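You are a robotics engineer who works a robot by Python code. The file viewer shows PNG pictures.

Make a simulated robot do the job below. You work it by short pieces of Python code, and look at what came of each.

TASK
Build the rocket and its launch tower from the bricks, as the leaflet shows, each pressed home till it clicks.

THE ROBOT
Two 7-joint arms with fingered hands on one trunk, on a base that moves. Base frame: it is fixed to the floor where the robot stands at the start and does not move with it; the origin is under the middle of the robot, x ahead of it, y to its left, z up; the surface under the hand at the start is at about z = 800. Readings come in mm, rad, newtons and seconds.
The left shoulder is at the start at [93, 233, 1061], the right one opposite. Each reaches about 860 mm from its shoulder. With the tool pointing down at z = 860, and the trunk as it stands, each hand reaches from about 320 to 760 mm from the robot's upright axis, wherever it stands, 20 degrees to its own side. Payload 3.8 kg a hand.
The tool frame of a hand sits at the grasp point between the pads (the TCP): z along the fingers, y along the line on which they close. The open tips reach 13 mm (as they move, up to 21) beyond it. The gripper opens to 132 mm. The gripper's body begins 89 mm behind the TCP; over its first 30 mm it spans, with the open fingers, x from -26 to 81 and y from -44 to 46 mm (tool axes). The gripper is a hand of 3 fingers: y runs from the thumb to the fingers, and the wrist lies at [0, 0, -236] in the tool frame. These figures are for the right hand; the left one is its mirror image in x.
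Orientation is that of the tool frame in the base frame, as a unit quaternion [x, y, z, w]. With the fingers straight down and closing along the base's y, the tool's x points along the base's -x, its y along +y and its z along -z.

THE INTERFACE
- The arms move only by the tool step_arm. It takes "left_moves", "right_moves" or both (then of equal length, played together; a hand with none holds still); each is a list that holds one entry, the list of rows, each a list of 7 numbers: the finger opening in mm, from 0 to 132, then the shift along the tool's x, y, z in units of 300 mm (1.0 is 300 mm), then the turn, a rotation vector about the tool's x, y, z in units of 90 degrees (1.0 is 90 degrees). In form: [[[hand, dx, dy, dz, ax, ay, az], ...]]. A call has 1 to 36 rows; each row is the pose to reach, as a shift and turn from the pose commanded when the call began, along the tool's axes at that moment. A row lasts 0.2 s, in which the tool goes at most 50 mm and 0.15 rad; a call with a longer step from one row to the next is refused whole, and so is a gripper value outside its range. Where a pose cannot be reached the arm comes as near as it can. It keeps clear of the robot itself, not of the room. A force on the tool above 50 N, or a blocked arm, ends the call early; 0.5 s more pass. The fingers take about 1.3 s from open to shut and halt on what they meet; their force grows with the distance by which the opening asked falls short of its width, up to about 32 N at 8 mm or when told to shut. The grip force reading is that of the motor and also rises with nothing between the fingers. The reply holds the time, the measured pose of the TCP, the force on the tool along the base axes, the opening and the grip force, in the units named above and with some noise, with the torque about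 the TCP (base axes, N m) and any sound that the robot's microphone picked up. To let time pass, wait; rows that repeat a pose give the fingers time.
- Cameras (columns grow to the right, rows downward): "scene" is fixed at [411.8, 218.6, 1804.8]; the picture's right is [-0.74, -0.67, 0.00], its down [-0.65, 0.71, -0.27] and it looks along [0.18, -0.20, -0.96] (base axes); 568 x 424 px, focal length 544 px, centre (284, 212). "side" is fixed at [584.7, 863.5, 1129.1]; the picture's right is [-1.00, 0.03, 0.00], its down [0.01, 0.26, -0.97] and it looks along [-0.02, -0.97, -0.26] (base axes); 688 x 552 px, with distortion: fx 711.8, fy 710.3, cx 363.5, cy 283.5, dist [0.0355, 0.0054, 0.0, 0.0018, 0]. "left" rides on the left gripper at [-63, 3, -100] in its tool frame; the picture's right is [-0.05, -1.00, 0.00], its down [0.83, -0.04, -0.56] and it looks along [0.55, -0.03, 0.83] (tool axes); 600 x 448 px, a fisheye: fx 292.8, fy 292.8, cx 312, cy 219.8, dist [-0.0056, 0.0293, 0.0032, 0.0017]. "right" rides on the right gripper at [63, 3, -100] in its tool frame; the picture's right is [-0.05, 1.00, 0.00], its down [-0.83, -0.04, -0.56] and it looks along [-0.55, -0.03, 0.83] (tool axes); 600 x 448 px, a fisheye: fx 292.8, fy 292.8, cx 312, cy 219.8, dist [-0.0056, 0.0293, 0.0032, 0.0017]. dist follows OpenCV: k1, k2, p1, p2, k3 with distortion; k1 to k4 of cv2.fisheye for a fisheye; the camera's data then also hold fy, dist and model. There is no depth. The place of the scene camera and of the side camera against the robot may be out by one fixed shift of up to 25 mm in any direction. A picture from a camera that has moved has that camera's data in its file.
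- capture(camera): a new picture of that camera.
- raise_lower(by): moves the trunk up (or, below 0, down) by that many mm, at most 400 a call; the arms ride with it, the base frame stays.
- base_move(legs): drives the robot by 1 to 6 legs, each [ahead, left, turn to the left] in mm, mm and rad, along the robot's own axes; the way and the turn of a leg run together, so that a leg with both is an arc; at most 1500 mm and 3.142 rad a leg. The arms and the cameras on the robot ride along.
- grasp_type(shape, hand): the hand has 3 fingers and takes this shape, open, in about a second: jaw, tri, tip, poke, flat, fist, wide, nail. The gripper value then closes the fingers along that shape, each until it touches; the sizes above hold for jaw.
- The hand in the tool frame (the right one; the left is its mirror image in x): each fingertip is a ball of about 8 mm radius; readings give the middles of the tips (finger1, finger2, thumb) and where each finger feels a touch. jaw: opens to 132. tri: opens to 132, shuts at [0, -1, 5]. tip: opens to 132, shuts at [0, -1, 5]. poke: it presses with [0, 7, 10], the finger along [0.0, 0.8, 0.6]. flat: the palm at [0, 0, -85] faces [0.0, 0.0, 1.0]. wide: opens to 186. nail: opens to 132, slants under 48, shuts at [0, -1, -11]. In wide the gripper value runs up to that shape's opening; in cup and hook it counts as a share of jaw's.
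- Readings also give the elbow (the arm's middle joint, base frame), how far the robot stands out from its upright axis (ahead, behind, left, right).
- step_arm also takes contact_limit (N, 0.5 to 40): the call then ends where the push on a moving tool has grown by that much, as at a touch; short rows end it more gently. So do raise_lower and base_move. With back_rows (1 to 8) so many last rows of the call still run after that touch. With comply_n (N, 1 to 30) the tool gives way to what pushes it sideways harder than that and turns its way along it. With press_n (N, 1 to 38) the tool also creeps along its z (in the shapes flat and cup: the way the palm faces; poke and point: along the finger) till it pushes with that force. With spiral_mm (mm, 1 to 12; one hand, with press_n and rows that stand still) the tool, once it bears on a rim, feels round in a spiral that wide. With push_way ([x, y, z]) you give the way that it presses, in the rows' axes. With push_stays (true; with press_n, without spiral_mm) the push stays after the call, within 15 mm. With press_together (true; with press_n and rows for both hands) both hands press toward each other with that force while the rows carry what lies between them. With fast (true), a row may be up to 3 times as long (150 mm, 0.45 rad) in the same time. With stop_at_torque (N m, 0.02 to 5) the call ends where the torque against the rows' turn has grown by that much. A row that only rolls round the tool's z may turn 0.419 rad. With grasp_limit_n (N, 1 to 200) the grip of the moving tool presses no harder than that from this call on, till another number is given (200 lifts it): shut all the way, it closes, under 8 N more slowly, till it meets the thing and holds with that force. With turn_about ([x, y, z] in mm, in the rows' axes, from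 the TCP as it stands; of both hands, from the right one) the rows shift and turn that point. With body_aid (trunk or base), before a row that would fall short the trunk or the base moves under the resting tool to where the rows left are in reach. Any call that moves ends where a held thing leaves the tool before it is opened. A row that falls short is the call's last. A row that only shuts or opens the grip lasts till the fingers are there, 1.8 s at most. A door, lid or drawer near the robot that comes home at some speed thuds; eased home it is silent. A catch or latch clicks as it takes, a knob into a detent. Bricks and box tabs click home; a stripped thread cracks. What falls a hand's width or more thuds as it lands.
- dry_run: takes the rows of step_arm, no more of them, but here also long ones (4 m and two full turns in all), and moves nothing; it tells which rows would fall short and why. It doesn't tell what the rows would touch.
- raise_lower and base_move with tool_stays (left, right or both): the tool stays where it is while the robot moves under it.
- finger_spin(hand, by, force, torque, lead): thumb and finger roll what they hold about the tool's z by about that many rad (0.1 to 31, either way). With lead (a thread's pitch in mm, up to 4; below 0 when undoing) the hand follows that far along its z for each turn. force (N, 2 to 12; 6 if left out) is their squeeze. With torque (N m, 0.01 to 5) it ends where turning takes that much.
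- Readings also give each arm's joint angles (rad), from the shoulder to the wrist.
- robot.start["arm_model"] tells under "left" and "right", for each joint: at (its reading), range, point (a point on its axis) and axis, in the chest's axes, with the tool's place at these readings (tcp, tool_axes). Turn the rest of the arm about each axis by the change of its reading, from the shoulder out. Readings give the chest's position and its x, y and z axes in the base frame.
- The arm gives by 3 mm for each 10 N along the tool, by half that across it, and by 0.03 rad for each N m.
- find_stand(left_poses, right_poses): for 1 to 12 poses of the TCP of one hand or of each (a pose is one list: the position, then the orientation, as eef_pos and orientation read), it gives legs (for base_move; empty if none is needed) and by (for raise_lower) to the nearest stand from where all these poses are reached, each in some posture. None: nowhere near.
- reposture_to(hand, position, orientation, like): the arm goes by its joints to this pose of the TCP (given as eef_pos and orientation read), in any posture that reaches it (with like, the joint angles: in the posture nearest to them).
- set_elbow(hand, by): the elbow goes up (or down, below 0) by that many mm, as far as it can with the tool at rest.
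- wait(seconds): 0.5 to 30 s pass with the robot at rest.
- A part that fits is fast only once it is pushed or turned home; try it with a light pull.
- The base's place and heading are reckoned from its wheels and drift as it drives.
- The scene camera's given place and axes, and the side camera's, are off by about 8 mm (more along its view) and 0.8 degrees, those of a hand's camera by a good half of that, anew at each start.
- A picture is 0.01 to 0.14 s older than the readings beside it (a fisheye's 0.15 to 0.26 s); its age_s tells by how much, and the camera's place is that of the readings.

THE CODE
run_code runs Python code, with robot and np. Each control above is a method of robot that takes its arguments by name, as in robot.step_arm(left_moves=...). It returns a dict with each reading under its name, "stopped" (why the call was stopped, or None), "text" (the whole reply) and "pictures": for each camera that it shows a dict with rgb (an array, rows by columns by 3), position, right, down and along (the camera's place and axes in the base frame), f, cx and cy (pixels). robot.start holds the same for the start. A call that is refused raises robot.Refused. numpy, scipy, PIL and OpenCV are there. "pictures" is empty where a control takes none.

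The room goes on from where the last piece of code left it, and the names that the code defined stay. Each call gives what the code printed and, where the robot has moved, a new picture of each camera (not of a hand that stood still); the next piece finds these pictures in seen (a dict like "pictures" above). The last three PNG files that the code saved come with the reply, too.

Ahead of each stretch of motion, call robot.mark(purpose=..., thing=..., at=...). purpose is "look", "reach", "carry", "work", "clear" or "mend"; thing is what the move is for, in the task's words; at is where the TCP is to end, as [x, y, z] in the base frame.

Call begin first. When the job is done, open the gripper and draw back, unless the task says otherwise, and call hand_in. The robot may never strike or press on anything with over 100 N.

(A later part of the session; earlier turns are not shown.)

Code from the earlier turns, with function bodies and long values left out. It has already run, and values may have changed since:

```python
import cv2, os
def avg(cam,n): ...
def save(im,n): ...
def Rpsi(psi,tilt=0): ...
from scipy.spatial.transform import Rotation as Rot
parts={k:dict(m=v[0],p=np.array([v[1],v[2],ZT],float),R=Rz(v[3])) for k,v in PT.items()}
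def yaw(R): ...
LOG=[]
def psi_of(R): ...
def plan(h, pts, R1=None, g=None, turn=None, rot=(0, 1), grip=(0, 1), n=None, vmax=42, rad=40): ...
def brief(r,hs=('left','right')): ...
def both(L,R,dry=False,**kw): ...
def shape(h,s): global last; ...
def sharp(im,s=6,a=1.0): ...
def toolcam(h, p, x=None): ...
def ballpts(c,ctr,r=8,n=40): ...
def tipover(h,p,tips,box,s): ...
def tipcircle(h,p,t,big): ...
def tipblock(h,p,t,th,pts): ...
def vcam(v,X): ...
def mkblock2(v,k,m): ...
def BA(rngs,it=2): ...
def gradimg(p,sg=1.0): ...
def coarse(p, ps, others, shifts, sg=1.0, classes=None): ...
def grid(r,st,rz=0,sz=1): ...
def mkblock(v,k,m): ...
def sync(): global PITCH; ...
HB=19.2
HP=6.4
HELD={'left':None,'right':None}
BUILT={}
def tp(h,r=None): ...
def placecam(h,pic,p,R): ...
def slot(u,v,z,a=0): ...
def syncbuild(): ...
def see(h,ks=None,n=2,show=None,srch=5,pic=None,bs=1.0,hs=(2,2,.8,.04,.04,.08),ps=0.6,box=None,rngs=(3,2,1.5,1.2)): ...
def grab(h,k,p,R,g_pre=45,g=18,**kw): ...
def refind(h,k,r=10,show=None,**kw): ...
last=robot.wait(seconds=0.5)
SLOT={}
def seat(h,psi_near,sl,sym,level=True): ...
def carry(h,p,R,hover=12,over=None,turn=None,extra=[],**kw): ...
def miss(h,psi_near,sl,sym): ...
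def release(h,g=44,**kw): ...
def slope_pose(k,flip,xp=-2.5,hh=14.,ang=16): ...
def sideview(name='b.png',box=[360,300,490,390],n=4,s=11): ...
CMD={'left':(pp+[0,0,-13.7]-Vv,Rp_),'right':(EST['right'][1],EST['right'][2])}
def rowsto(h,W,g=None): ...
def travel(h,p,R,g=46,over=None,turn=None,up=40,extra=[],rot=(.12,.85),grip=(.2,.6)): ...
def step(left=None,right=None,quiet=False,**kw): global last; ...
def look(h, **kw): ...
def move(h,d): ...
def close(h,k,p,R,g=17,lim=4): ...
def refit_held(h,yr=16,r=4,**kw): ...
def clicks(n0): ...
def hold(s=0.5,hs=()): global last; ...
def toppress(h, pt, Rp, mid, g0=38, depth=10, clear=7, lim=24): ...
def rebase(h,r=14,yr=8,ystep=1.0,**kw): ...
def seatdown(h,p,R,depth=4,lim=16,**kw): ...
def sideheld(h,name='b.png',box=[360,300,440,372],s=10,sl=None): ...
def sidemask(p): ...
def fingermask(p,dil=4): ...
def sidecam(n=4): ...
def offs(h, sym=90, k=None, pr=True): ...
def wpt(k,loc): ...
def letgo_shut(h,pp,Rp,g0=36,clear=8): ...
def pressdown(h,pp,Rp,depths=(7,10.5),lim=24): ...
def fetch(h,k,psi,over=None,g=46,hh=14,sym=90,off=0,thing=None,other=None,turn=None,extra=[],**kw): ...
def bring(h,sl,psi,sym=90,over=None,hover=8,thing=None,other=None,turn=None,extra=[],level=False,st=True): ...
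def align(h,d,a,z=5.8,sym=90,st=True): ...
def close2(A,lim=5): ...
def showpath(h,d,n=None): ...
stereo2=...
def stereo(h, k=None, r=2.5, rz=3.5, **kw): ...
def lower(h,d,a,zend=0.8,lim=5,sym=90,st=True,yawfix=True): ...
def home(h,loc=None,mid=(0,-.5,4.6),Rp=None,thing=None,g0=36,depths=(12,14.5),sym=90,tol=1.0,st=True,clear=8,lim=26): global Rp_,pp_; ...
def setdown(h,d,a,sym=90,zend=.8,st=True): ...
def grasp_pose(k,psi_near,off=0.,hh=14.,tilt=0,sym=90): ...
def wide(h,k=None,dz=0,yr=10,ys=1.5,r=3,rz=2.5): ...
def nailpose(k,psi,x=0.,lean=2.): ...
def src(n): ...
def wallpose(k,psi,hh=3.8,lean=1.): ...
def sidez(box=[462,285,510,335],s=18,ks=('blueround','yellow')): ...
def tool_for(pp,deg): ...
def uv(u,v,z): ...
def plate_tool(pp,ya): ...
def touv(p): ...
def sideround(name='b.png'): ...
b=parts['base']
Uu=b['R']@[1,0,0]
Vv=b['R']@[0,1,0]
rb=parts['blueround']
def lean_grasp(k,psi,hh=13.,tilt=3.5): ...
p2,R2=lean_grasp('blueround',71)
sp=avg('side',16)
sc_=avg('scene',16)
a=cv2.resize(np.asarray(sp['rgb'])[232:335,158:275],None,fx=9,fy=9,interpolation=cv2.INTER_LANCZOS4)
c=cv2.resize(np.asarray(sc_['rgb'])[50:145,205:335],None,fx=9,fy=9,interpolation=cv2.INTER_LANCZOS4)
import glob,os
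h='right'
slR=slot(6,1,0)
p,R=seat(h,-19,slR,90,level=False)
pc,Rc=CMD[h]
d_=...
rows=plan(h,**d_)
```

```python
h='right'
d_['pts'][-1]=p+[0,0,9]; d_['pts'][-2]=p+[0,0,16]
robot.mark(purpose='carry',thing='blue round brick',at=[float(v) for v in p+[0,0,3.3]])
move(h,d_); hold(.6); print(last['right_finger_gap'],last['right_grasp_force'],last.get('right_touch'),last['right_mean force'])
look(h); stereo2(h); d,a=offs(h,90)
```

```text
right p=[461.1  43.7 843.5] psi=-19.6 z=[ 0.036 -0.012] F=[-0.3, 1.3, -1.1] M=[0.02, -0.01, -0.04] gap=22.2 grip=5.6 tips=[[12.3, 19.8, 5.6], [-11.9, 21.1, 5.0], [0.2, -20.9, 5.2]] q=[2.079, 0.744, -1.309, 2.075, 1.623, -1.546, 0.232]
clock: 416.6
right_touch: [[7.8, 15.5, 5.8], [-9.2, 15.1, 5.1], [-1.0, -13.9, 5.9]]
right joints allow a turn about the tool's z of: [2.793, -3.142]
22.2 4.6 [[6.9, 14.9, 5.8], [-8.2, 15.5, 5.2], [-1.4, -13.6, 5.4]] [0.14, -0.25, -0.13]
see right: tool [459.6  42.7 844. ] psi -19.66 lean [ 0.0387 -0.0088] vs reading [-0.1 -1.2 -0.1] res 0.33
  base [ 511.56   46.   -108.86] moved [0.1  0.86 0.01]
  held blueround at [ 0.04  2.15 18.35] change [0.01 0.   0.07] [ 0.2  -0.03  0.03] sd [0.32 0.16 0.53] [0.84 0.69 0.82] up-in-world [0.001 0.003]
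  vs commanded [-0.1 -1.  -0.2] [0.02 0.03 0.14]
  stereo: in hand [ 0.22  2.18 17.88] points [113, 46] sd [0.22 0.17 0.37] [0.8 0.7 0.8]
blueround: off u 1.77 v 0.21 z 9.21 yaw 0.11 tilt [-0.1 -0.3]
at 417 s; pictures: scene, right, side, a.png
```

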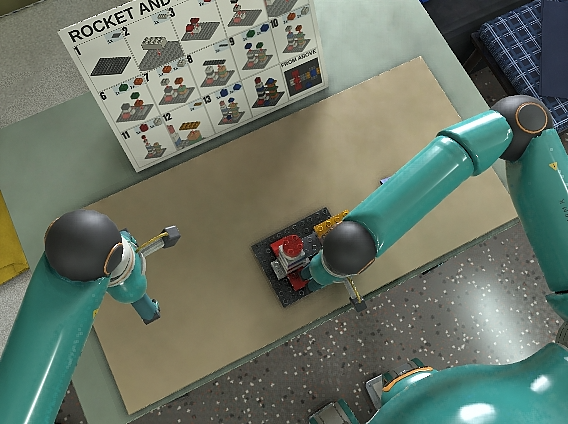

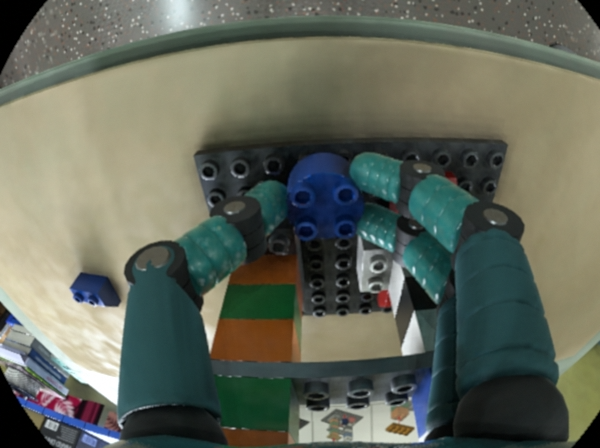

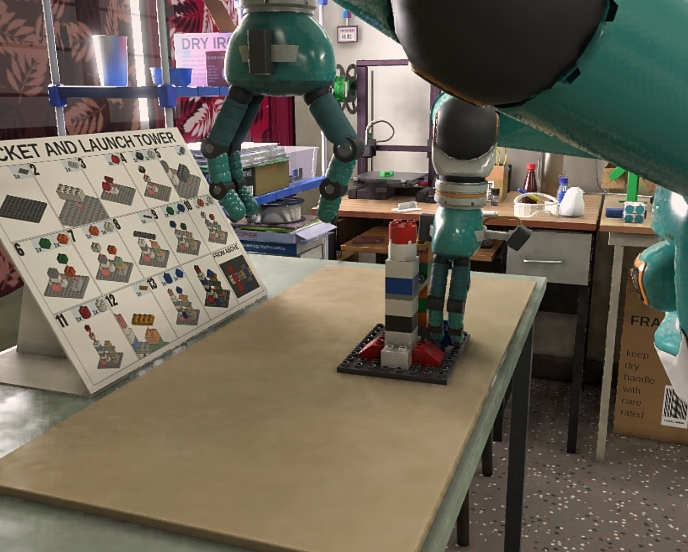

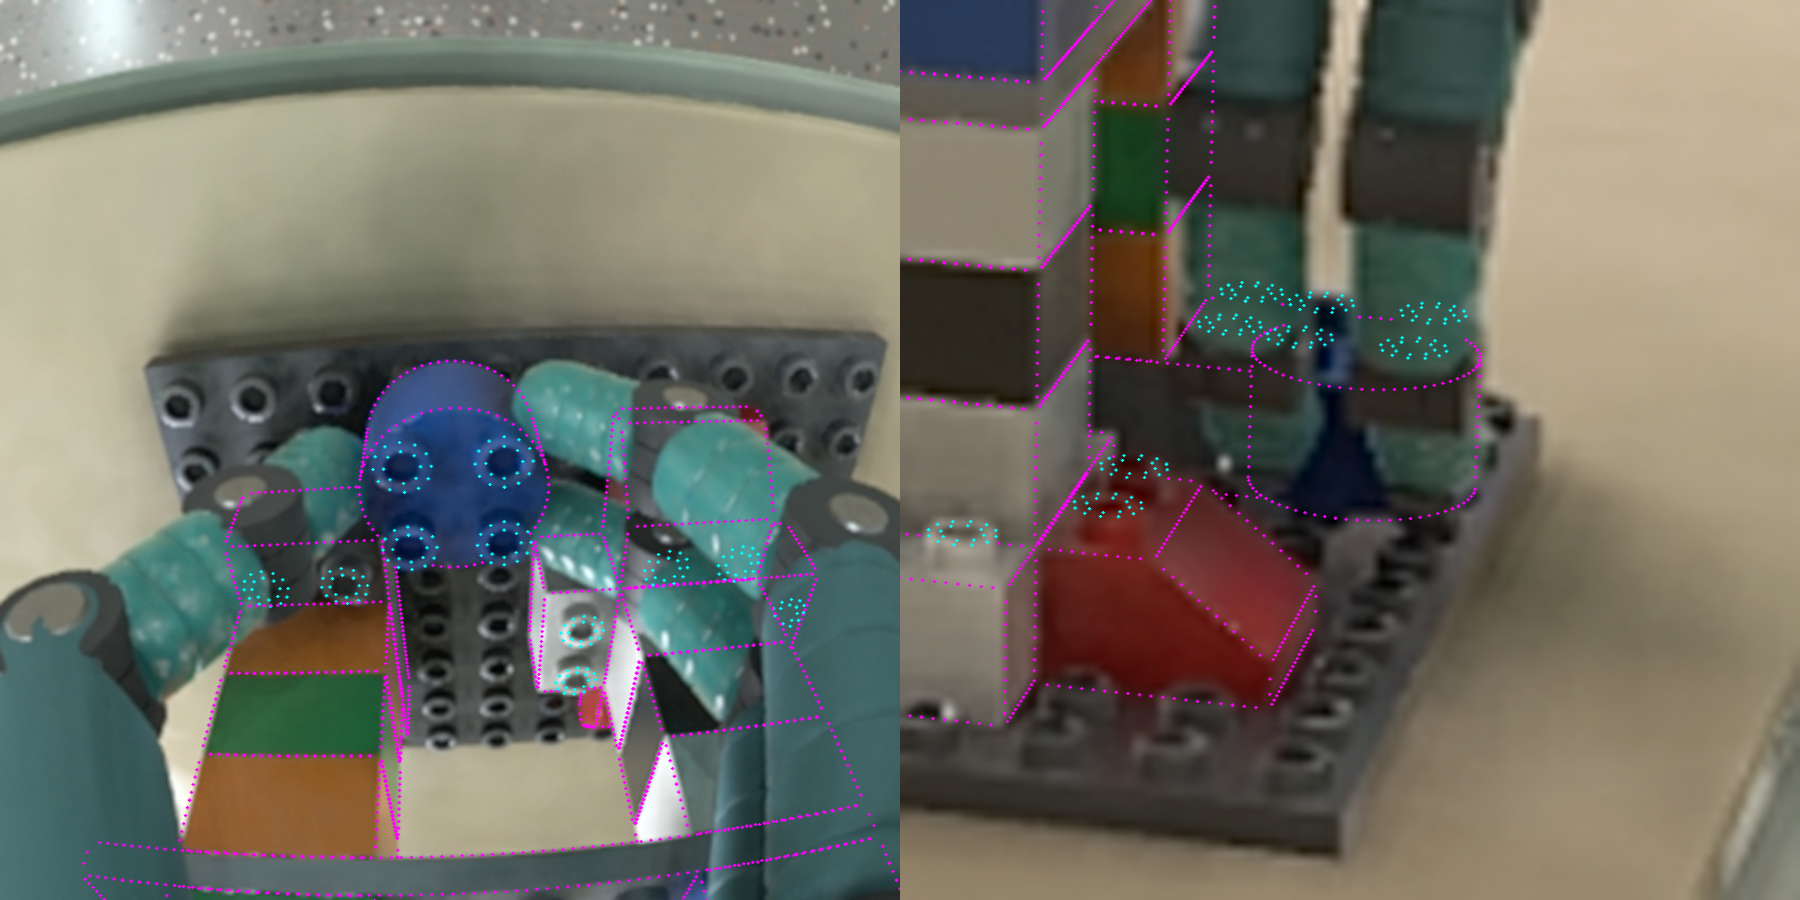

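```python
h='right'
d,a=setdown(h,d,a,sym=90,zend=1.5,st=False)
print(last['right_mean force'],last['right_finger_gap'],last['right_fingertips'],last.get('right_touch'))
see(h,show='a.png'); d,a=offs(h,90)
print(touv(tp(h)[0]+tp(h)[1]@np.array(last['right_fingertips'][1])))
```

```text
right p=[459.6  43.3 840.5] psi=-19.6 z=[ 0.039 -0.011] F=[0.2, 0.5, 0.1] M=[-0.02, 0.04, -0.01] gap=22.2 grip=4.7 tips=[[12.3, 19.8, 5.6], [-11.9, 21.1, 5.0], [0.2, -20.9, 5.2]] q=[2.075, 0.738, -1.314, 2.073, 1.616, -1.543, 0.234]
clock: 418.4
left_mean force: [0.33, -0.28, 0.38]
right_mean force: [0.23, 0.2, 0.3]
right_touch: [[8.4, 15.0, 6.2], [-8.9, 15.4, 4.6], [-0.7, -13.9, 5.1]]
see right: tool [460.2  43.6 841. ] psi -19.64 lean [ 0.0391 -0.0086] vs reading [ 0.3 -0.5 -0.1] res 0.32
  base [ 511.46   46.2  -108.83] moved [-0.1   0.2   0.03]
  held blueround at [ 0.12  2.18 17.99] change [-0.11 -0.01  0.11] [-0.01  0.04  0.  ] sd [0.32 0.16 0.53] [0.84 0.7  0.8 ] up-in-world [-0.005  0.003]
  vs commanded [ 0.3 -0.5  0.4] [ 0.01 -0.02  0.02]
blueround: off u 0.84 v 0.69 z 6.08 yaw 0.10 tilt [-0.1 -0.3]
right p=[459.9  45.  836.9] psi=-19.6 z=[ 0.039 -0.011] F=[-0.6, -0.6, 2.7] M=[0.0, 0.01, -0.01] gap=22.2 grip=4.5 tips=[[12.3, 19.8, 5.6], [-11.9, 21.1, 5.0], [0.2, -20.9, 5.2]] q=[2.068, 0.735, -1.318, 2.075, 1.606, -1.539, 0.239]
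clock: 420.3
left_mean force: [0.11, 0.06, 0.09]
right_mean force: [0.36, -0.52, 3.0]
right_touch: [[8.6, 15.3, 6.6], [-8.5, 14.8, 5.5], [-0.8, -13.7, 4.3]]
see right: tool [459.9  44.8 837.7] psi -19.69 lean [ 0.0398 -0.0087] vs reading [-0.3 -0.3  0.6] res 0.33
  base [ 511.57   46.31 -108.85] moved [ 0.11  0.1  -0.02]
  held blueround at [-0.07  2.05 17.92] change [-0.2  -0.05 -0.09] [0.37 0.07 0.29] sd [0.32 0.16 0.53] [0.84 0.7  0.78] up-in-world [-0.002  0.008]
blueround: off u 0.10 v 0.15 z 2.91 yaw -0.23 tilt [-0.4 -0.3]
[0.36, -0.52, 3.0] 22.2 [[12.3, 19.8, 5.6], [-11.9, 21.1, 5.0], [0.2, -20.9, 5.2]] [[8.6, 15.3, 6.6], [-8.5, 14.8, 5.5], [-0.8, -13.7, 4.3]]
see right: tool [459.9  44.8 837.7] psi -19.69 lean [ 0.0398 -0.0086] vs reading [-0.2 -0.2  0.6] res 0.33
  base [ 511.64   46.36 -108.85] moved [0.06 0.06 0.  ]
  held blueround at [-0.07  2.01 17.91] change [ 0.01 -0.02 -0.01] [ 0.06 -0.02  0.04] sd [0.32 0.17 0.53] [0.9  0.7  0.79] up-in-world [-0.002  0.009]
blueround: off u 0.13 v 0.14 z 2.93 yaw -0.28 tilt [-0.5 -0.3]
[  4.83   1.75 833.3 ]
at 420 s; pictures: scene, right, side, a.png
```

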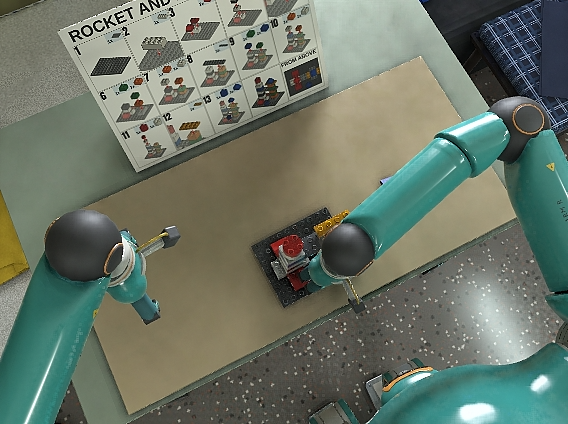

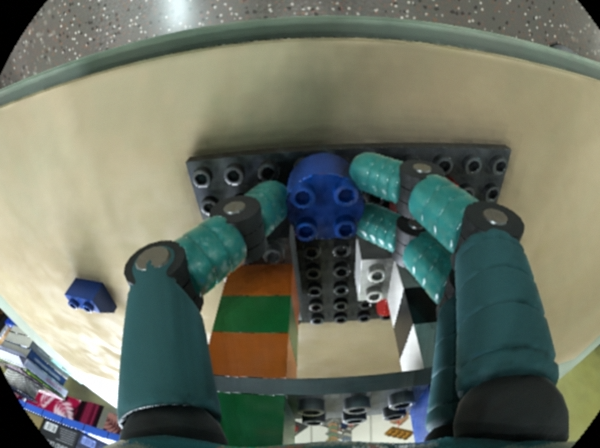

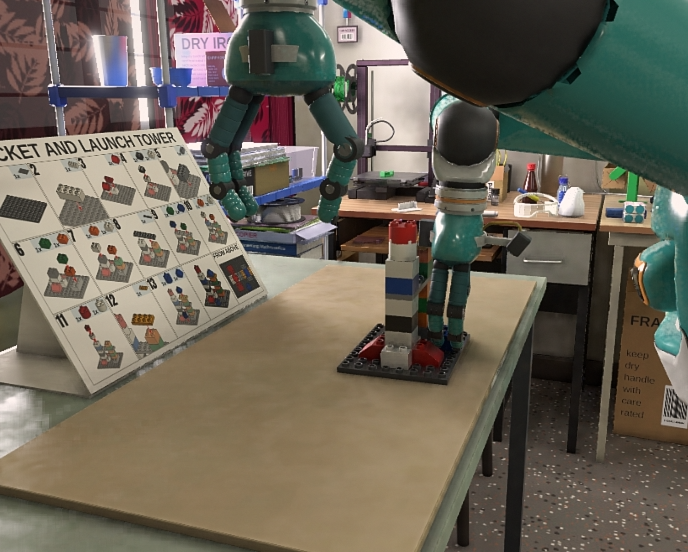

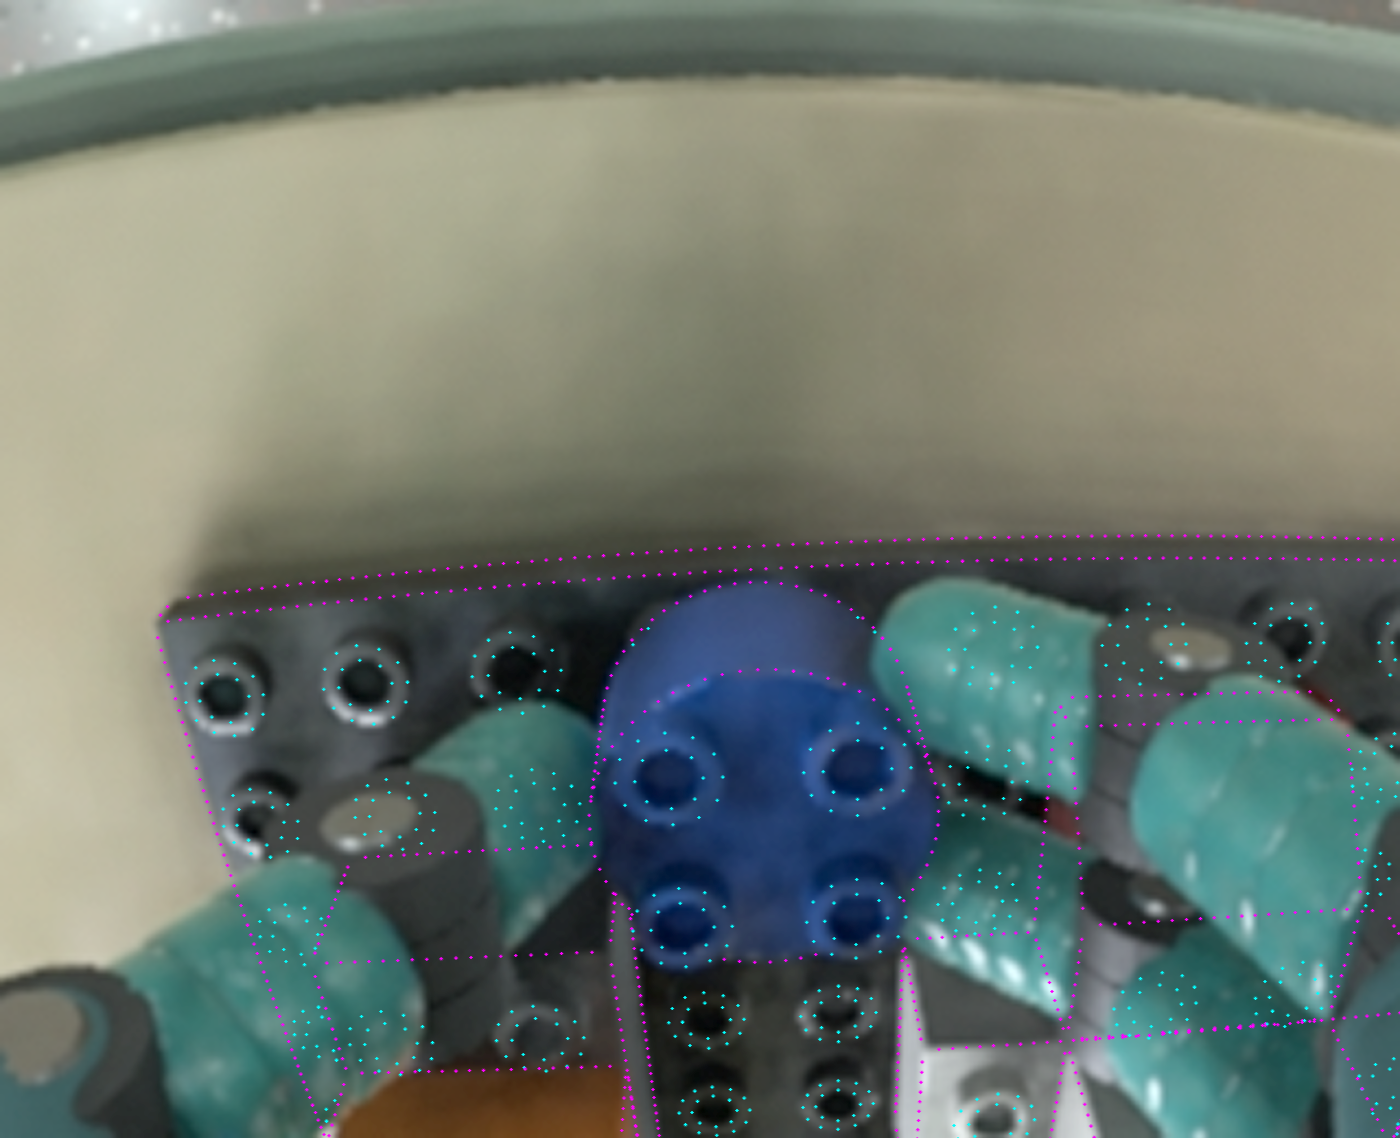

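```python
h='right'; n0=len(LOG); pc,Rc=CMD[h]; pa=tp(h)[0]
BUILT['blueround']=SLOT[h]; HELD[h]=None; syncbuild()
b=parts['base']; Uu=b['R']@[1,0,0]; Vv=b['R']@[0,1,0]
Rp=Rpsi(yaw(b['R'])+90)@Rot.from_rotvec([0,-np.radians(2.5),0]).as_matrix()
pp=wpt('blueround',[0,0,HB+4.2])+[0,0,8]-Rp@[0,-.5,4.6]; print(np.round(pp,1),touv(pp),psi_of(Rp))
robot.mark(purpose='work',thing='blue round brick',at=[float(v) for v in pp])
p0=pa+Uu*1.2
rows=rowsto(h,[(p0,Rc)],g=30)+rowsto(h,[(p0+[0,0,7],Rc),(p0+[0,0,19],Rp),(np.r_[p0[:2],pp[2]+11],Rp)],g=30)
rows+=rowsto(h,[((p0+pp)/2*[1,1,0]+[0,0,pp[2]+11],Rp)],g=18)+rowsto(h,[(pp+[0,0,9.5],Rp)],g=8)+rowsto(h,[(pp+[0,0,8],Rp)],g=0)
step(right=rows); look(h,show='a.png')
pp=wpt('blueround',[0,0,HB+4.2])+[0,0,8]-Rp@[0,-.5,4.6]
pressdown(h,pp,Rp,depths=(12,14.5),lim=26)
print('CLICKS',clicks(n0),last['right_ft_force'])
```

```text
[461.2  47.3 852.9] [  5.96   1.   852.9 ] -18.848011172983263
right p=[461.5  48.3 860. ] psi=-19.2 z=[ 0.042 -0.015] F=[-0.9, -0.1, 0.1] M=[0.0, 0.01, -0.02] gap=2.0 grip=0.0 tips=[[12.6, 8.6, 5.9], [-11.9, 9.6, 5.6], [0.6, -10.0, 4.5]] q=[2.108, 0.731, -1.283, 2.059, 1.656, -1.576, 0.229]
clock: 422.2
right joints allow a turn about the tool's z of: [2.793, -3.142]
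see right: tool [461.6  47.6 861.2] psi -19.21 lean [ 0.043  -0.0144] vs reading [ 0.4 -0.9  0.5] res 0.32
  base [ 511.3    46.04 -108.52] moved [-0.33 -0.32  0.33]
  vs commanded [0.4 0.4 0.3] [-0.   -0.1  -0.36]
right p=[462.1  49.3 850.4] psi=-18.8 z=[ 0.051 -0.008] F=[1.8, 2.8, 22.0] M=[0.1, 0.02, -0.03] gap=0.0 grip=4.5 tips=[[11.7, 2.6, 2.6], [-12.0, 2.7, 3.4], [-0.2, -4.8, 2.6]] q=[2.086, 0.728, -1.293, 2.066, 1.621, -1.557, 0.225]
clock: 424.2
right_touch: [[10.2, 0.3, 10.1], [-6.9, -0.5, 10.8], -]
right joints allow a turn about the tool's z of: [2.793, -3.142]
heard: click
CLICKS [' click']
CLICKS [' click'] [1.8, 2.8, 22.0]
at 424 s; pictures: scene, right, side, a.png
```

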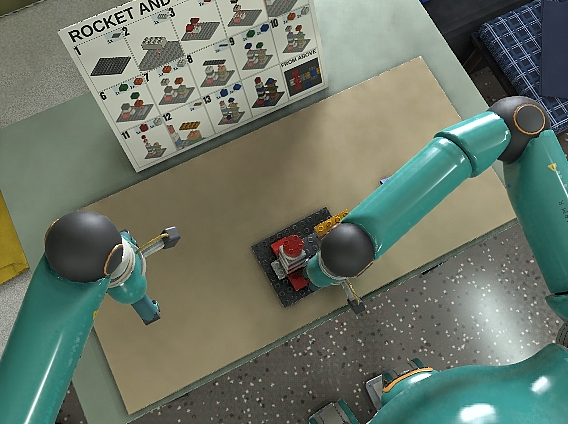

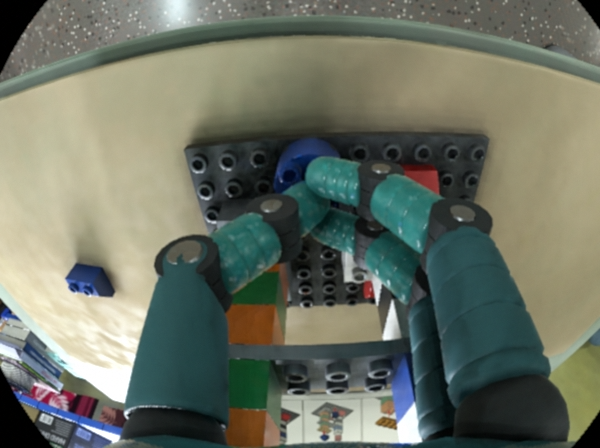

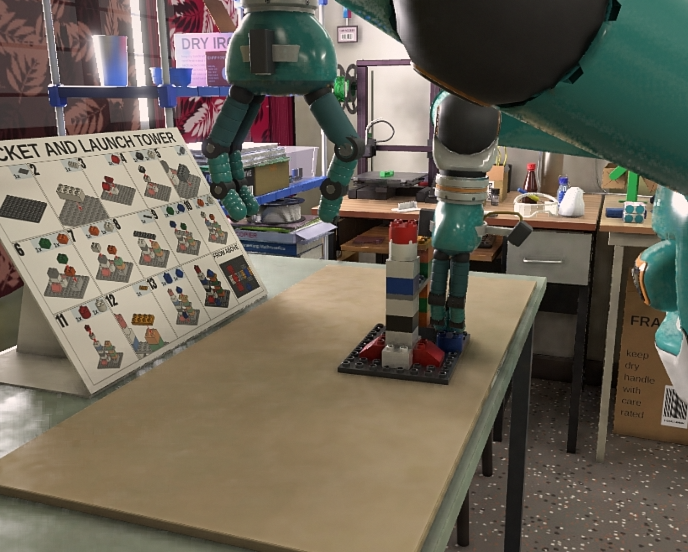

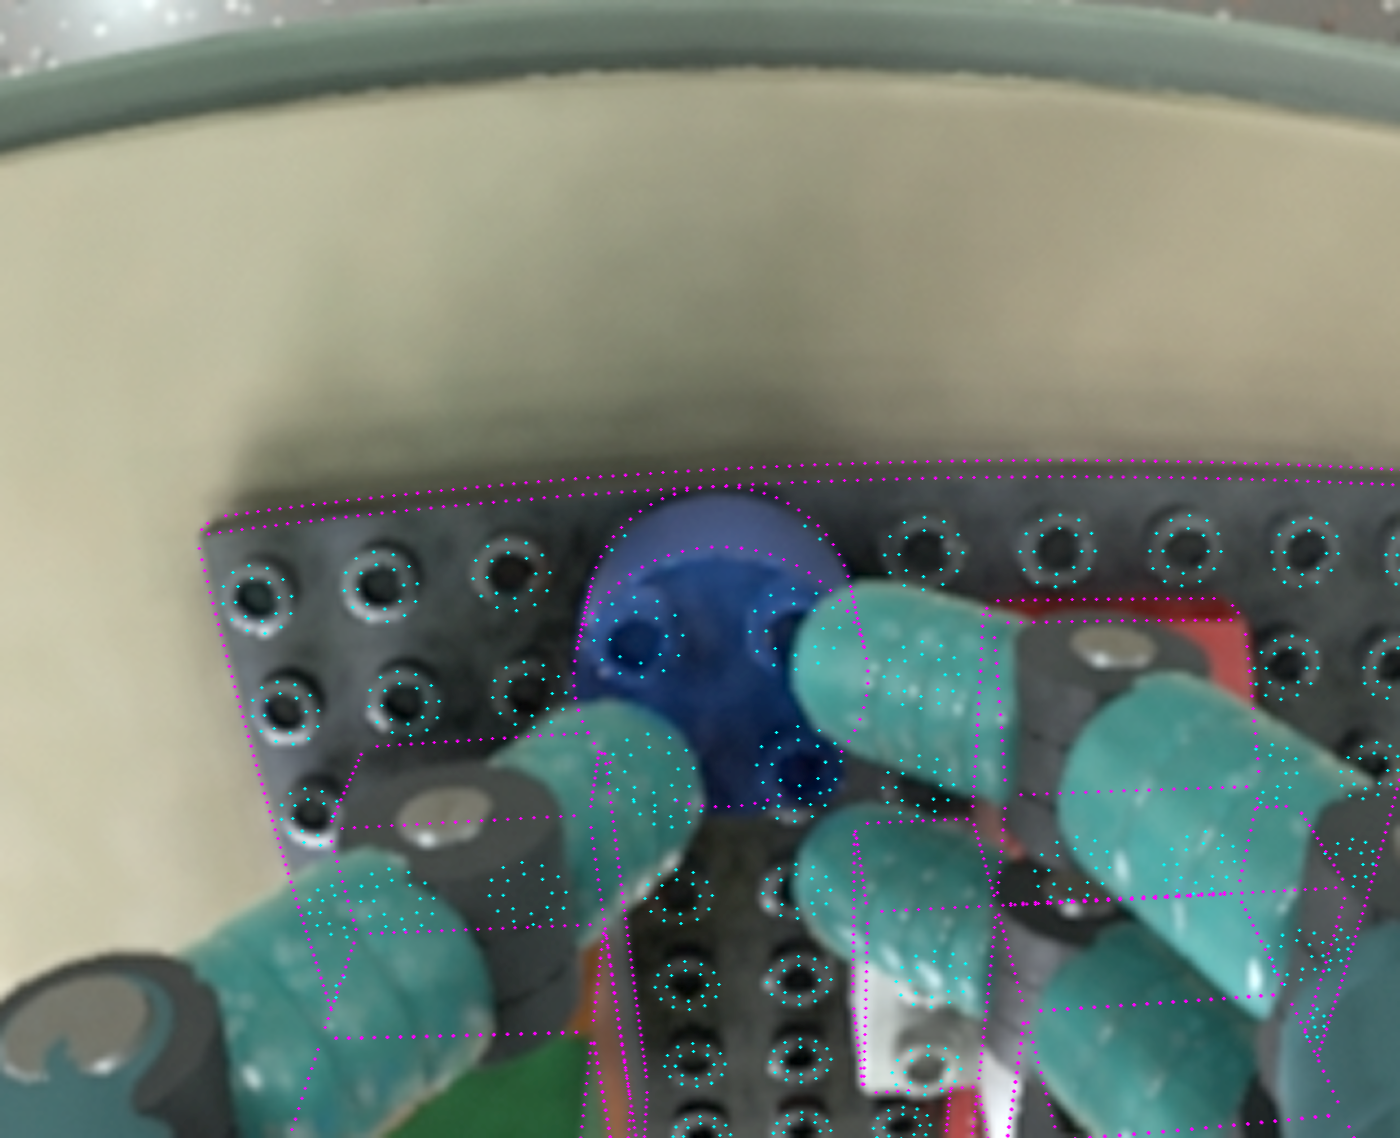

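```python
h='right'; pc,Rc=CMD[h]; b=parts['base']; Uu=b['R']@[1,0,0]; Vv=b['R']@[0,1,0]
p,R=slope_pose('blueslope',False,xp=-1.5,hh=14.); print(np.round(p,1),psi_of(R),touv(p))
d_=dict(pts=[uv(6,.7,876),uv(13.8,.2,880),p+[0,0,38],p],R1=R,g=50,rot=(.55,.88),grip=(.25,.7),rad=22)
rows=plan(h,**d_)
for r in rows:
    P=pc+Rc@np.array(r[1:4])*300; Q=Rc@Rot.from_rotvec(np.array(r[4:])*np.pi/2).as_matrix()
    print(touv(P)[:2],round(P[2]),round(psi_of(Q)),round(r[0]),'finger knuckle',touv(P+Q@[-24,72,-42])[:2],'body',touv(P+Q@[-28,0,-110])[:2])
```

```text
[ 487.4 -169.1  829.5] -41.320570044183555 [ 18.22   6.85 829.5 ]
[5.98 0.9 ] 853 -19 0 finger knuckle [1.48 2.31] body [5.98 2.35]
[6.76 0.66] 875 -19 0 finger knuckle [2.27 2.07] body [6.77 2.11]
[8.84 0.52] 877 -19 0 finger knuckle [4.34 1.93] body [8.84 1.97]
[10.93  0.38] 879 -19 11 finger knuckle [6.43 1.79] body [10.93  1.83]
[13.02  0.31] 879 -19 23 finger knuckle [8.52 1.72] body [13.02  1.76]
[14.66  1.49] 878 -20 35 finger knuckle [10.19  2.98] body [14.69  2.95]
[15.81  3.23] 874 -27 47 finger knuckle [11.58  5.32] body [16.05  4.77]
[16.97  4.96] 871 -35 50 finger knuckle [13.05  7.62] body [17.43  6.56]
[18.05  6.59] 862 -41 50 finger knuckle [14.48  9.72] body [18.73  8.21]
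[18.22  6.85] 839 -41 50 finger knuckle [14.65  9.98] body [18.9   8.47]
[18.22  6.85] 830 -41 50 finger knuckle [14.65  9.98] body [18.9   8.47]
at 424 s; pictures: none, as the robot has not moved
```

```python
h='right'
d_=dict(pts=[uv(6,.7,878),uv(14.3,.2,882),p+[0,0,42],p],R1=R,g=50,rot=(.55,.88),grip=(.25,.7),rad=20)
robot.mark(purpose='reach',thing='blue slope',at=[float(v) for v in p])
move(h,d_); hold(.5); look(h,show='a.png')
p2,R2=slope_pose('blueslope',False,xp=-1.5,hh=14.); print('grasp correction',np.round(p2-CMD[h][0],1),round(psi_of(R2)-psi_of(CMD[h][1]),1))
cam=sideview('b.png',box=[395,300,480,385],s=10)
```

```text
right p=[ 487.9 -168.3  828.6] psi=-41.1 z=[-0.004 -0.005] F=[0.6, 0.3, 0.1] M=[-0.02, 0.0, -0.01] gap=49.0 grip=0.1 tips=[[12.1, 32.6, 5.2], [-12.5, 33.1, 5.2], [0.3, -34.1, 4.5]] q=[1.876, 1.257, -1.26, 1.988, 1.644, -1.522, -0.021]
clock: 426.8
right joints allow a turn about the tool's z of: [2.967, -2.967]
see right: tool [ 486.9 -168.6  829. ] psi -41.01 lean [-0.0037 -0.004 ] vs reading [-1.1 -0.2 -0.3] res 0.26
  vs commanded [-0.4  0.5 -0.5] [-0.23  0.21  0.31]
grasp correction [ 0.7 -0.5  0.5] -1.8
at 427 s; pictures: scene, right, side, a.png, b.png
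```

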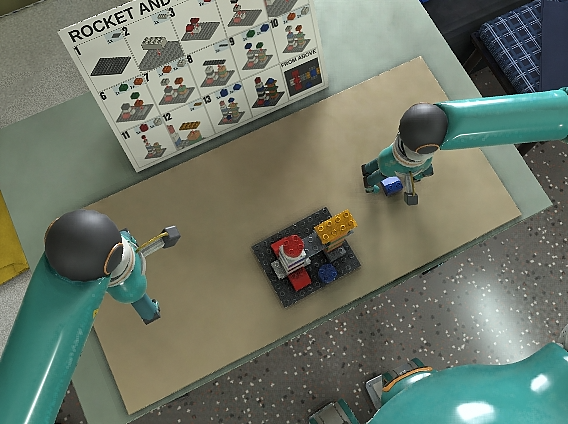

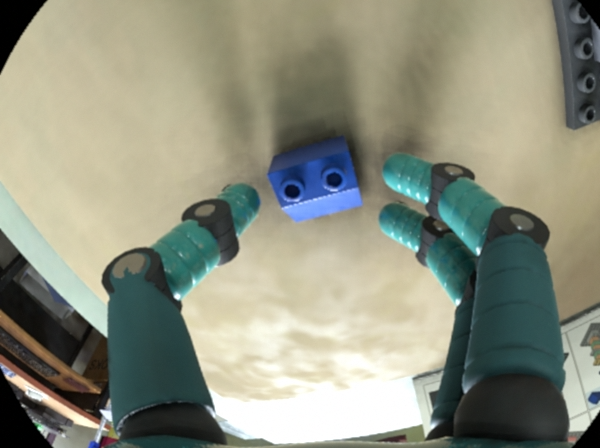

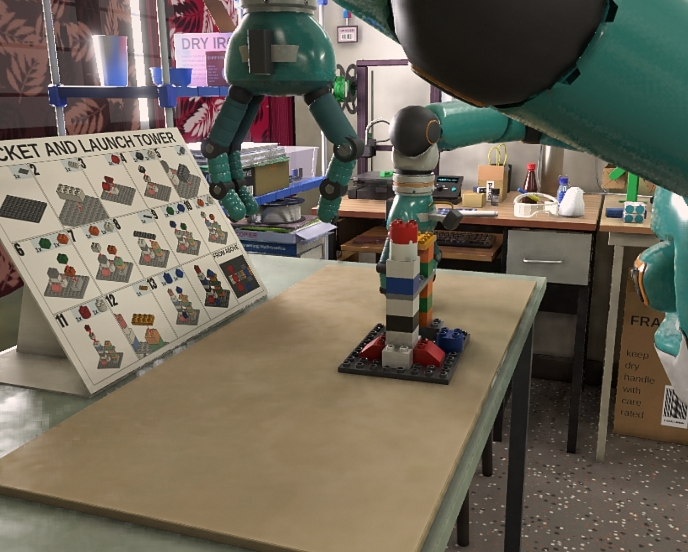

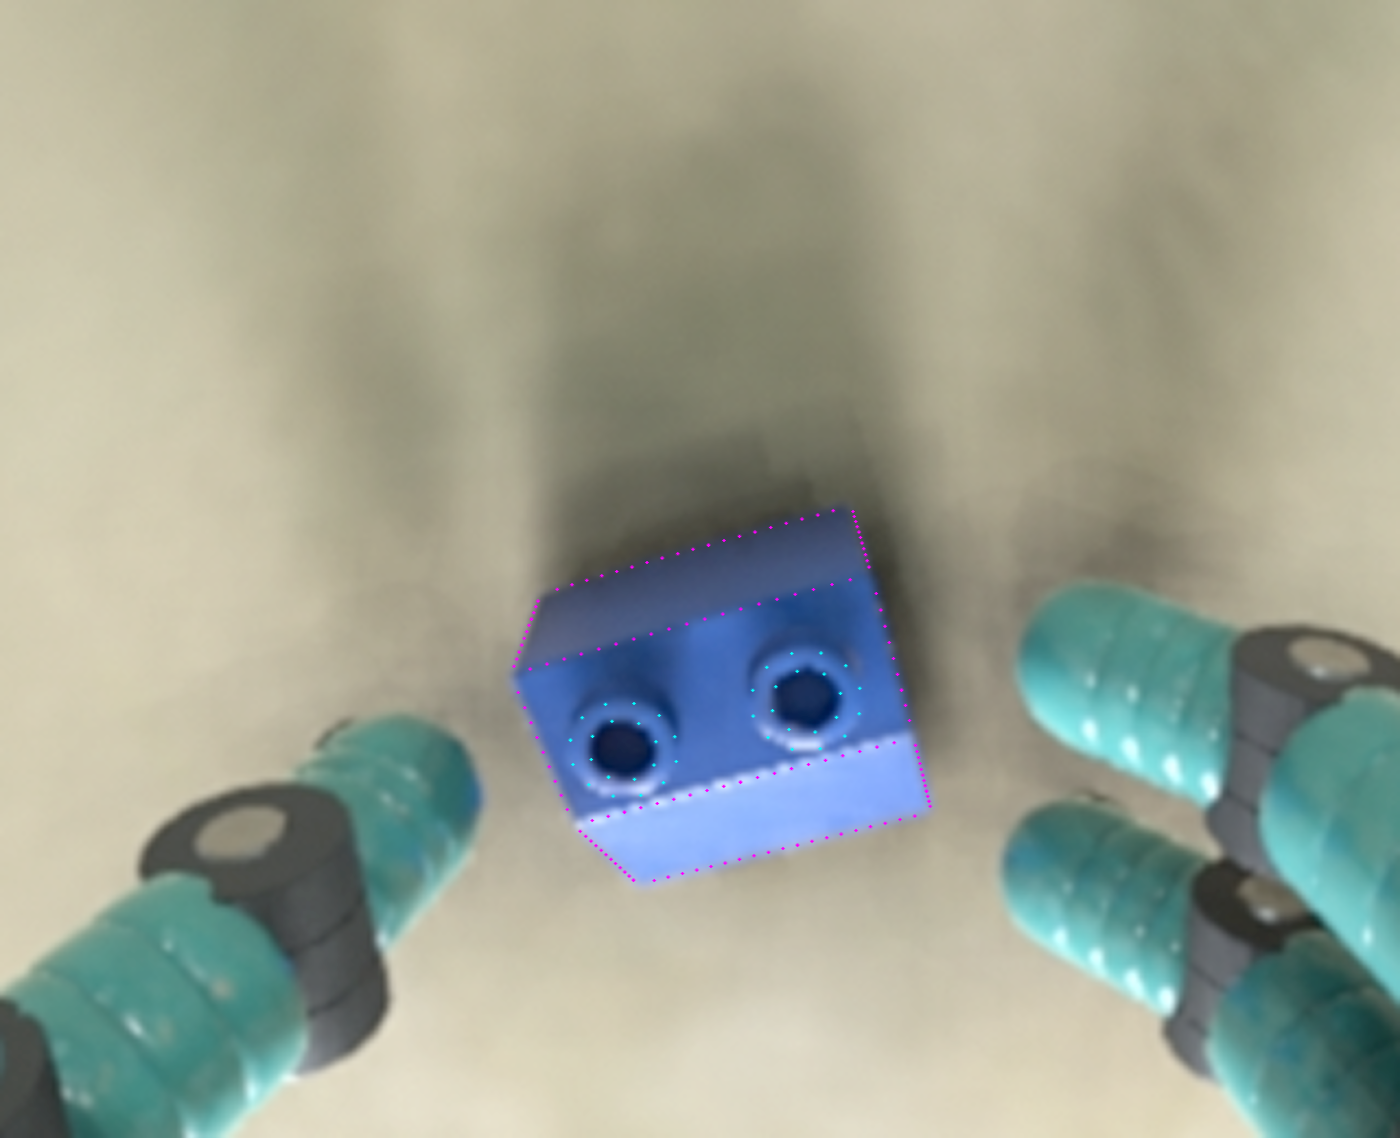

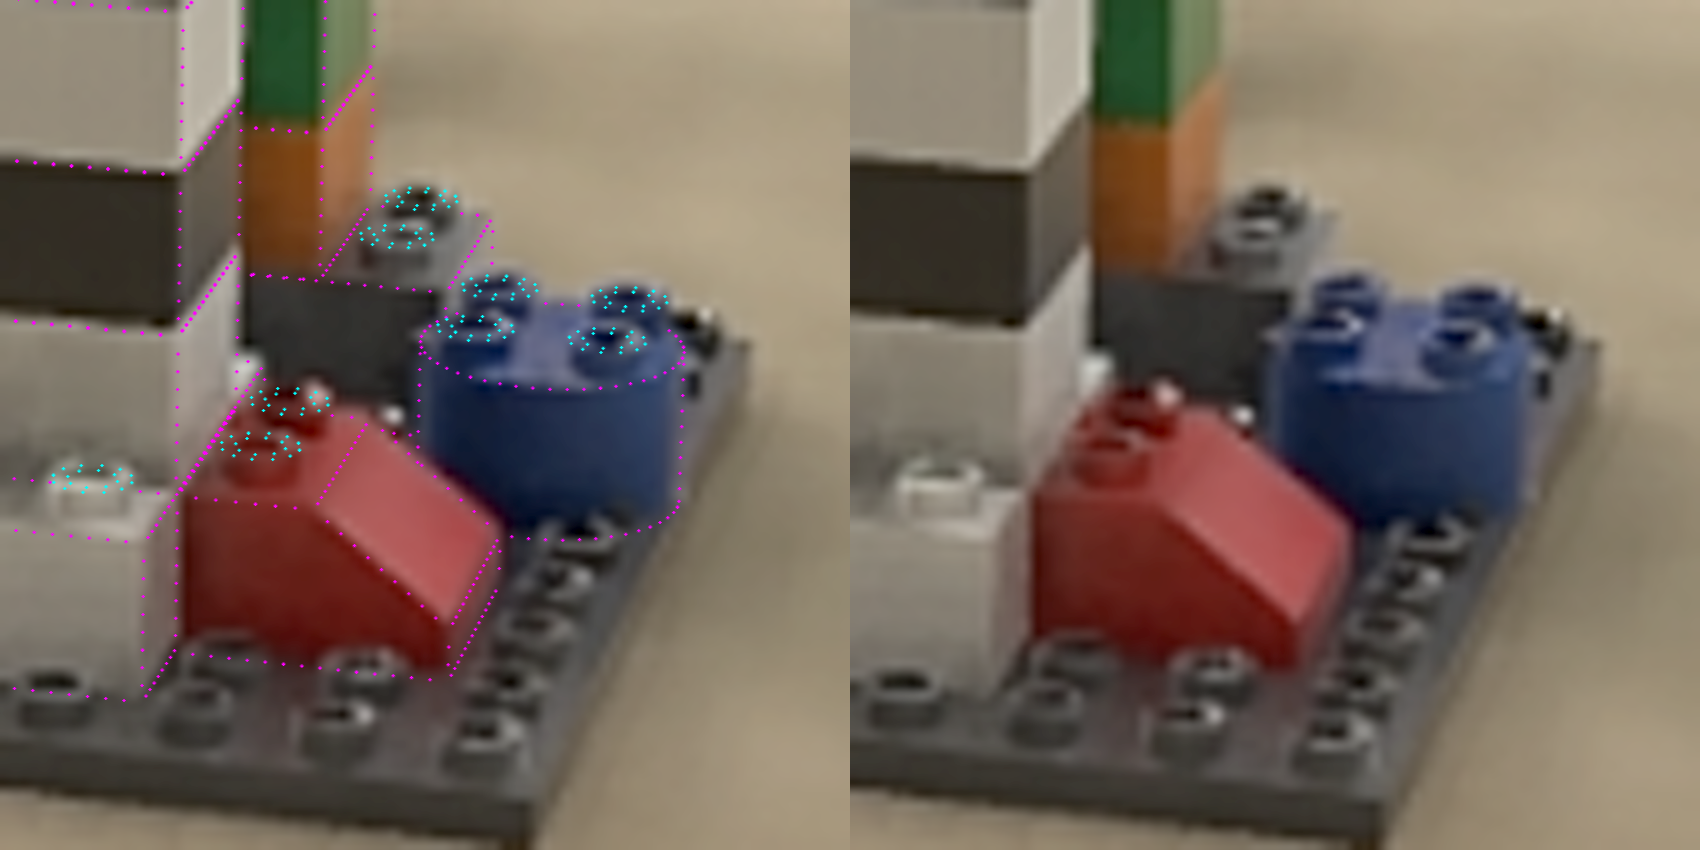

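```python
for i in range(10,33):
    l=LOG[i]; h_='left'
    print(i,l['clock'],np.round(l[h_+'_eef_pos'],1),'gap',l[h_+'_finger_gap'],'F',l[h_+'_grasp_force'],'Fz',l[h_+'_ft_force'],'tips',l[h_+'_fingertips'],'touch',l.get(h_+'_touch'))
```

```text
10 29.2 [709.2 193.  877. ] gap 52.4 F 0.1 Fz [-0.3, 0.3, 0.2] tips [[-12.1, 34.1, 5.9], [12.7, 34.2, 4.7], [0.0, -35.3, 4.3]] touch None
11 31.3 [704.8 193.5 825.9] gap 45.7 F 0.1 Fz [0.6, 0.1, -0.7] tips [[-11.6, 31.5, 4.1], [11.4, 30.9, 5.1], [-0.1, -32.5, 3.9]] touch None
12 33.1 [704.7 194.2 827.7] gap 21.9 F 3.9 Fz [-0.4, 0.7, 2.6] tips [[-12.3, 20.4, 4.9], [11.5, 19.1, 5.5], [-0.4, -20.7, 3.8]] touch None
13 34.8 [706.3 192.8 853.5] gap 20.0 F 4.3 Fz [-0.2, 0.3, -0.7] tips [[-12.3, 20.4, 4.9], [11.7, 14.5, 3.7], [-0.4, -17.3, 3.0]] touch [[-10.7, 16.8, 5.4], None, [-1.0, -13.3, 2.4]]
14 41.3 [473.4  84.1 844.6] gap 20.0 F 4.2 Fz [0.1, 0.1, -0.5] tips [[-12.3, 20.4, 4.9], [11.7, 14.5, 3.7], [-0.4, -17.3, 3.0]] touch [[-11.3, 16.8, 4.7], None, [-1.3, -13.3, 3.3]]
15 44.0 [478.4  82.1 833.5] gap 20.9 F 4.3 Fz [-0.8, -0.1, 6.8] tips [[-11.8, 19.8, 4.8], [11.7, 14.5, 3.7], [-0.1, -17.0, 2.8]] touch None
16 45.4 [478.8  81.5 832.4] gap 20.4 F 7.1 Fz [-2.9, -0.9, 10.6] tips [[-11.9, 20.3, 5.8], [12.7, 12.3, 4.5], [0.0, -15.2, 1.9]] touch None
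17 47.6 [479.5  82.2 835. ] gap 38.1 F 0.0 Fz [0.0, 0.7, 0.1] tips [[-11.9, 27.0, 4.5], [12.5, 26.2, 5.9], [0.1, -28.0, 4.2]] touch None
18 49.8 [484.4  79.  858.1] gap 5.4 F 0.0 Fz [0.4, 0.5, 0.1] tips [[-12.1, 11.4, 5.6], [12.5, 9.8, 5.0], [-0.8, -11.5, 3.9]] touch None
19 52.5 [488.4  78.1 848.2] gap 0.0 F 4.1 Fz [-0.3, 0.3, 6.8] tips [[-11.6, 3.4, 2.9], [11.9, 2.2, 3.6], [-0.5, -1.5, 1.6]] touch None
20 54.0 [482.9  79.7 848.2] gap 0.0 F 4.5 Fz [1.2, -1.2, 8.9] tips [[-11.6, 3.4, 2.9], [11.9, 2.2, 3.6], [0.1, -2.5, 1.4]] touch None
21 57.1 [552.4 343.3 828.8] gap 44.6 F 0.0 Fz [-0.3, 0.1, -0.1] tips [[-12.5, 31.2, 5.5], [12.2, 31.6, 5.9], [-0.6, -31.7, 3.7]] touch None
22 59.0 [549.3 343.1 828.5] gap 22.1 F 3.9 Fz [-0.1, 0.5, -0.1] tips [[-11.9, 17.8, 4.9], [12.1, 19.6, 4.7], [0.0, -19.7, 3.7]] touch [[-8.4, 16.6, 14.0], [10.7, 15.0, 4.7], [-0.1, -15.4, 4.3]]
23 60.8 [549.  340.1 851.8] gap 20.5 F 4.4 Fz [0.1, 0.1, -0.6] tips [[-11.8, 17.2, 5.2], [11.4, 18.4, 4.7], [-0.3, -19.4, 4.3]] touch [[-8.2, 17.1, 14.2], [11.2, 14.5, 4.6], [-0.3, -15.3, 5.6]]
24 63.7 [554.8  58.5 844.5] gap 20.5 F 3.8 Fz [0.2, -0.5, 0.1] tips [[-11.8, 17.2, 5.2], [11.4, 18.4, 4.7], [-0.3, -19.4, 4.3]] touch [[-7.9, 17.6, 13.6], [11.0, 14.4, 4.5], [-0.2, -15.1, 5.2]]
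25 66.2 [553.   58.9 834.2] gap 21.8 F 3.7 Fz [0.6, -0.4, 6.9] tips [[-12.8, 15.5, 4.3], [11.5, 21.4, 5.6], [-0.7, -18.3, 3.6]] touch None
26 69.6 [546.5  58.6 858. ] gap 3.1 F 0.1 Fz [-0.8, 0.6, 0.3] tips [[-11.9, 9.7, 5.0], [12.2, 9.6, 5.1], [-0.2, -10.9, 4.2]] touch None
27 71.2 [545.6  56.7 846.8] gap 0.0 F 3.7 Fz [-0.7, -0.7, 8.3] tips [[-12.1, 2.3, 4.2], [12.5, 1.1, 3.3], [0.3, -3.0, 1.5]] touch None
28 71.7 [545.4  56.8 846.9] gap 0.0 F 4.3 Fz [-0.4, 1.9, 17.1] tips [[-12.1, 2.3, 4.2], [12.5, 1.1, 3.3], [0.3, -3.0, 1.5]] touch None
29 72.9 [554.5  59.7 857.3] gap 0.0 F 3.9 Fz [0.1, 0.0, -0.1] tips [[-12.1, 2.3, 4.2], [11.9, 1.8, 3.3], [-0.3, -2.8, 3.4]] touch None
30 73.7 [554.4  59.7 857.4] gap 0.0 F 4.2 Fz [1.1, 0.8, 0.0] tips [[-12.1, 2.3, 4.2], [11.9, 1.8, 3.3], [-0.3, -2.8, 3.4]] touch None
31 81.0 [556.1  62.2 846.8] gap 0.0 F 3.7 Fz [4.4, 2.9, 17.2] tips [[-12.1, 2.3, 4.2], [12.3, -0.1, 1.8], [0.0, -2.2, 1.7]] touch [None, [11.6, -2.0, 8.5], [1.8, -5.2, 6.8]]
32 81.5 [556.   62.1 846.8] gap 0.0 F 3.9 Fz [4.7, 2.8, 17.3] tips [[-12.1, 2.3, 4.2], [12.3, -0.1, 1.8], [0.0, -2.2, 1.7]] touch [None, [12.2, -1.8, 7.8], [1.1, -5.4, 7.5]]
at 427 s; pictures: none, as the robot has not moved
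```

```python
h='right'
p2,R2=slope_pose('blueslope',False,xp=-2.,hh=13.)
close(h,'blueslope',p2,R2,g=17,lim=4); hold(.5); print(last['right_finger_gap'],last['right_grasp_force'],last['right_fingertips'],last.get('right_touch'))
see(h); refit_held(h,show='a.png')
slS=slot(8,4,6*HB+2*HP,0)
p,R=seat(h,-125,slS,360,level=False); print(np.round(p,1),psi_of(R),np.round(np.degrees(R[:2,2]),1))
```

```text
right p=[ 488.6 -170.6  828.5] psi=-43.0 z=[0. 0.] F=[0.0, -0.2, -0.8] M=[-0.01, 0.0, 0.0] gap=26.8 grip=4.0 tips=[[11.7, 23.1, 5.1], [-12.8, 18.9, 4.4], [0.1, -20.7, 3.7]] q=[1.874, 1.257, -1.258, 1.986, 1.642, -1.517, 0.007]
clock: 428.6
right_touch: [[9.6, 17.2, 4.9], [-6.9, 18.3, 13.0], [1.4, -14.5, 4.3]]
right joints allow a turn about the tool's z of: [2.967, -2.967]
26.7 4.4 [[11.7, 23.1, 5.1], [-12.8, 18.9, 4.4], [0.1, -20.7, 3.7]] [[9.5, 17.2, 5.4], [-6.9, 17.6, 12.9], [2.3, -13.8, 3.9]]
see right: tool [ 488.8 -169.1  828.4] psi -42.92 lean [0.     0.0005] vs reading [0. 0. 0.] res 0.27
  held blueslope at [ 5.09  2.63 17.76] change [ 0.93  2.7  -0.21] [ 0.5   0.38 -1.54] sd [0.29 0.18 0.52] [0.72 0.5  0.69] up-in-world [0.011 0.002]
refit 2.71 0.0 [-0. -0.  0.]
see right: tool [ 488.8 -169.1  828.4] psi -42.92 lean [0.     0.0005] vs reading [0. 0. 0.] res 0.25
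  held blueslope at [ 5.28  2.68 17.46] change [ 0.13  0.12 -0.28] [ 0.11  0.21 -0.47] sd [0.28 0.19 0.5 ] [0.73 0.49 0.67] up-in-world [0.015 0.001]
[490.8  -1.7 962.4] -126.52698352692545 [ 0.2 -0.8]
at 429 s; pictures: scene, right, side, a.png
```

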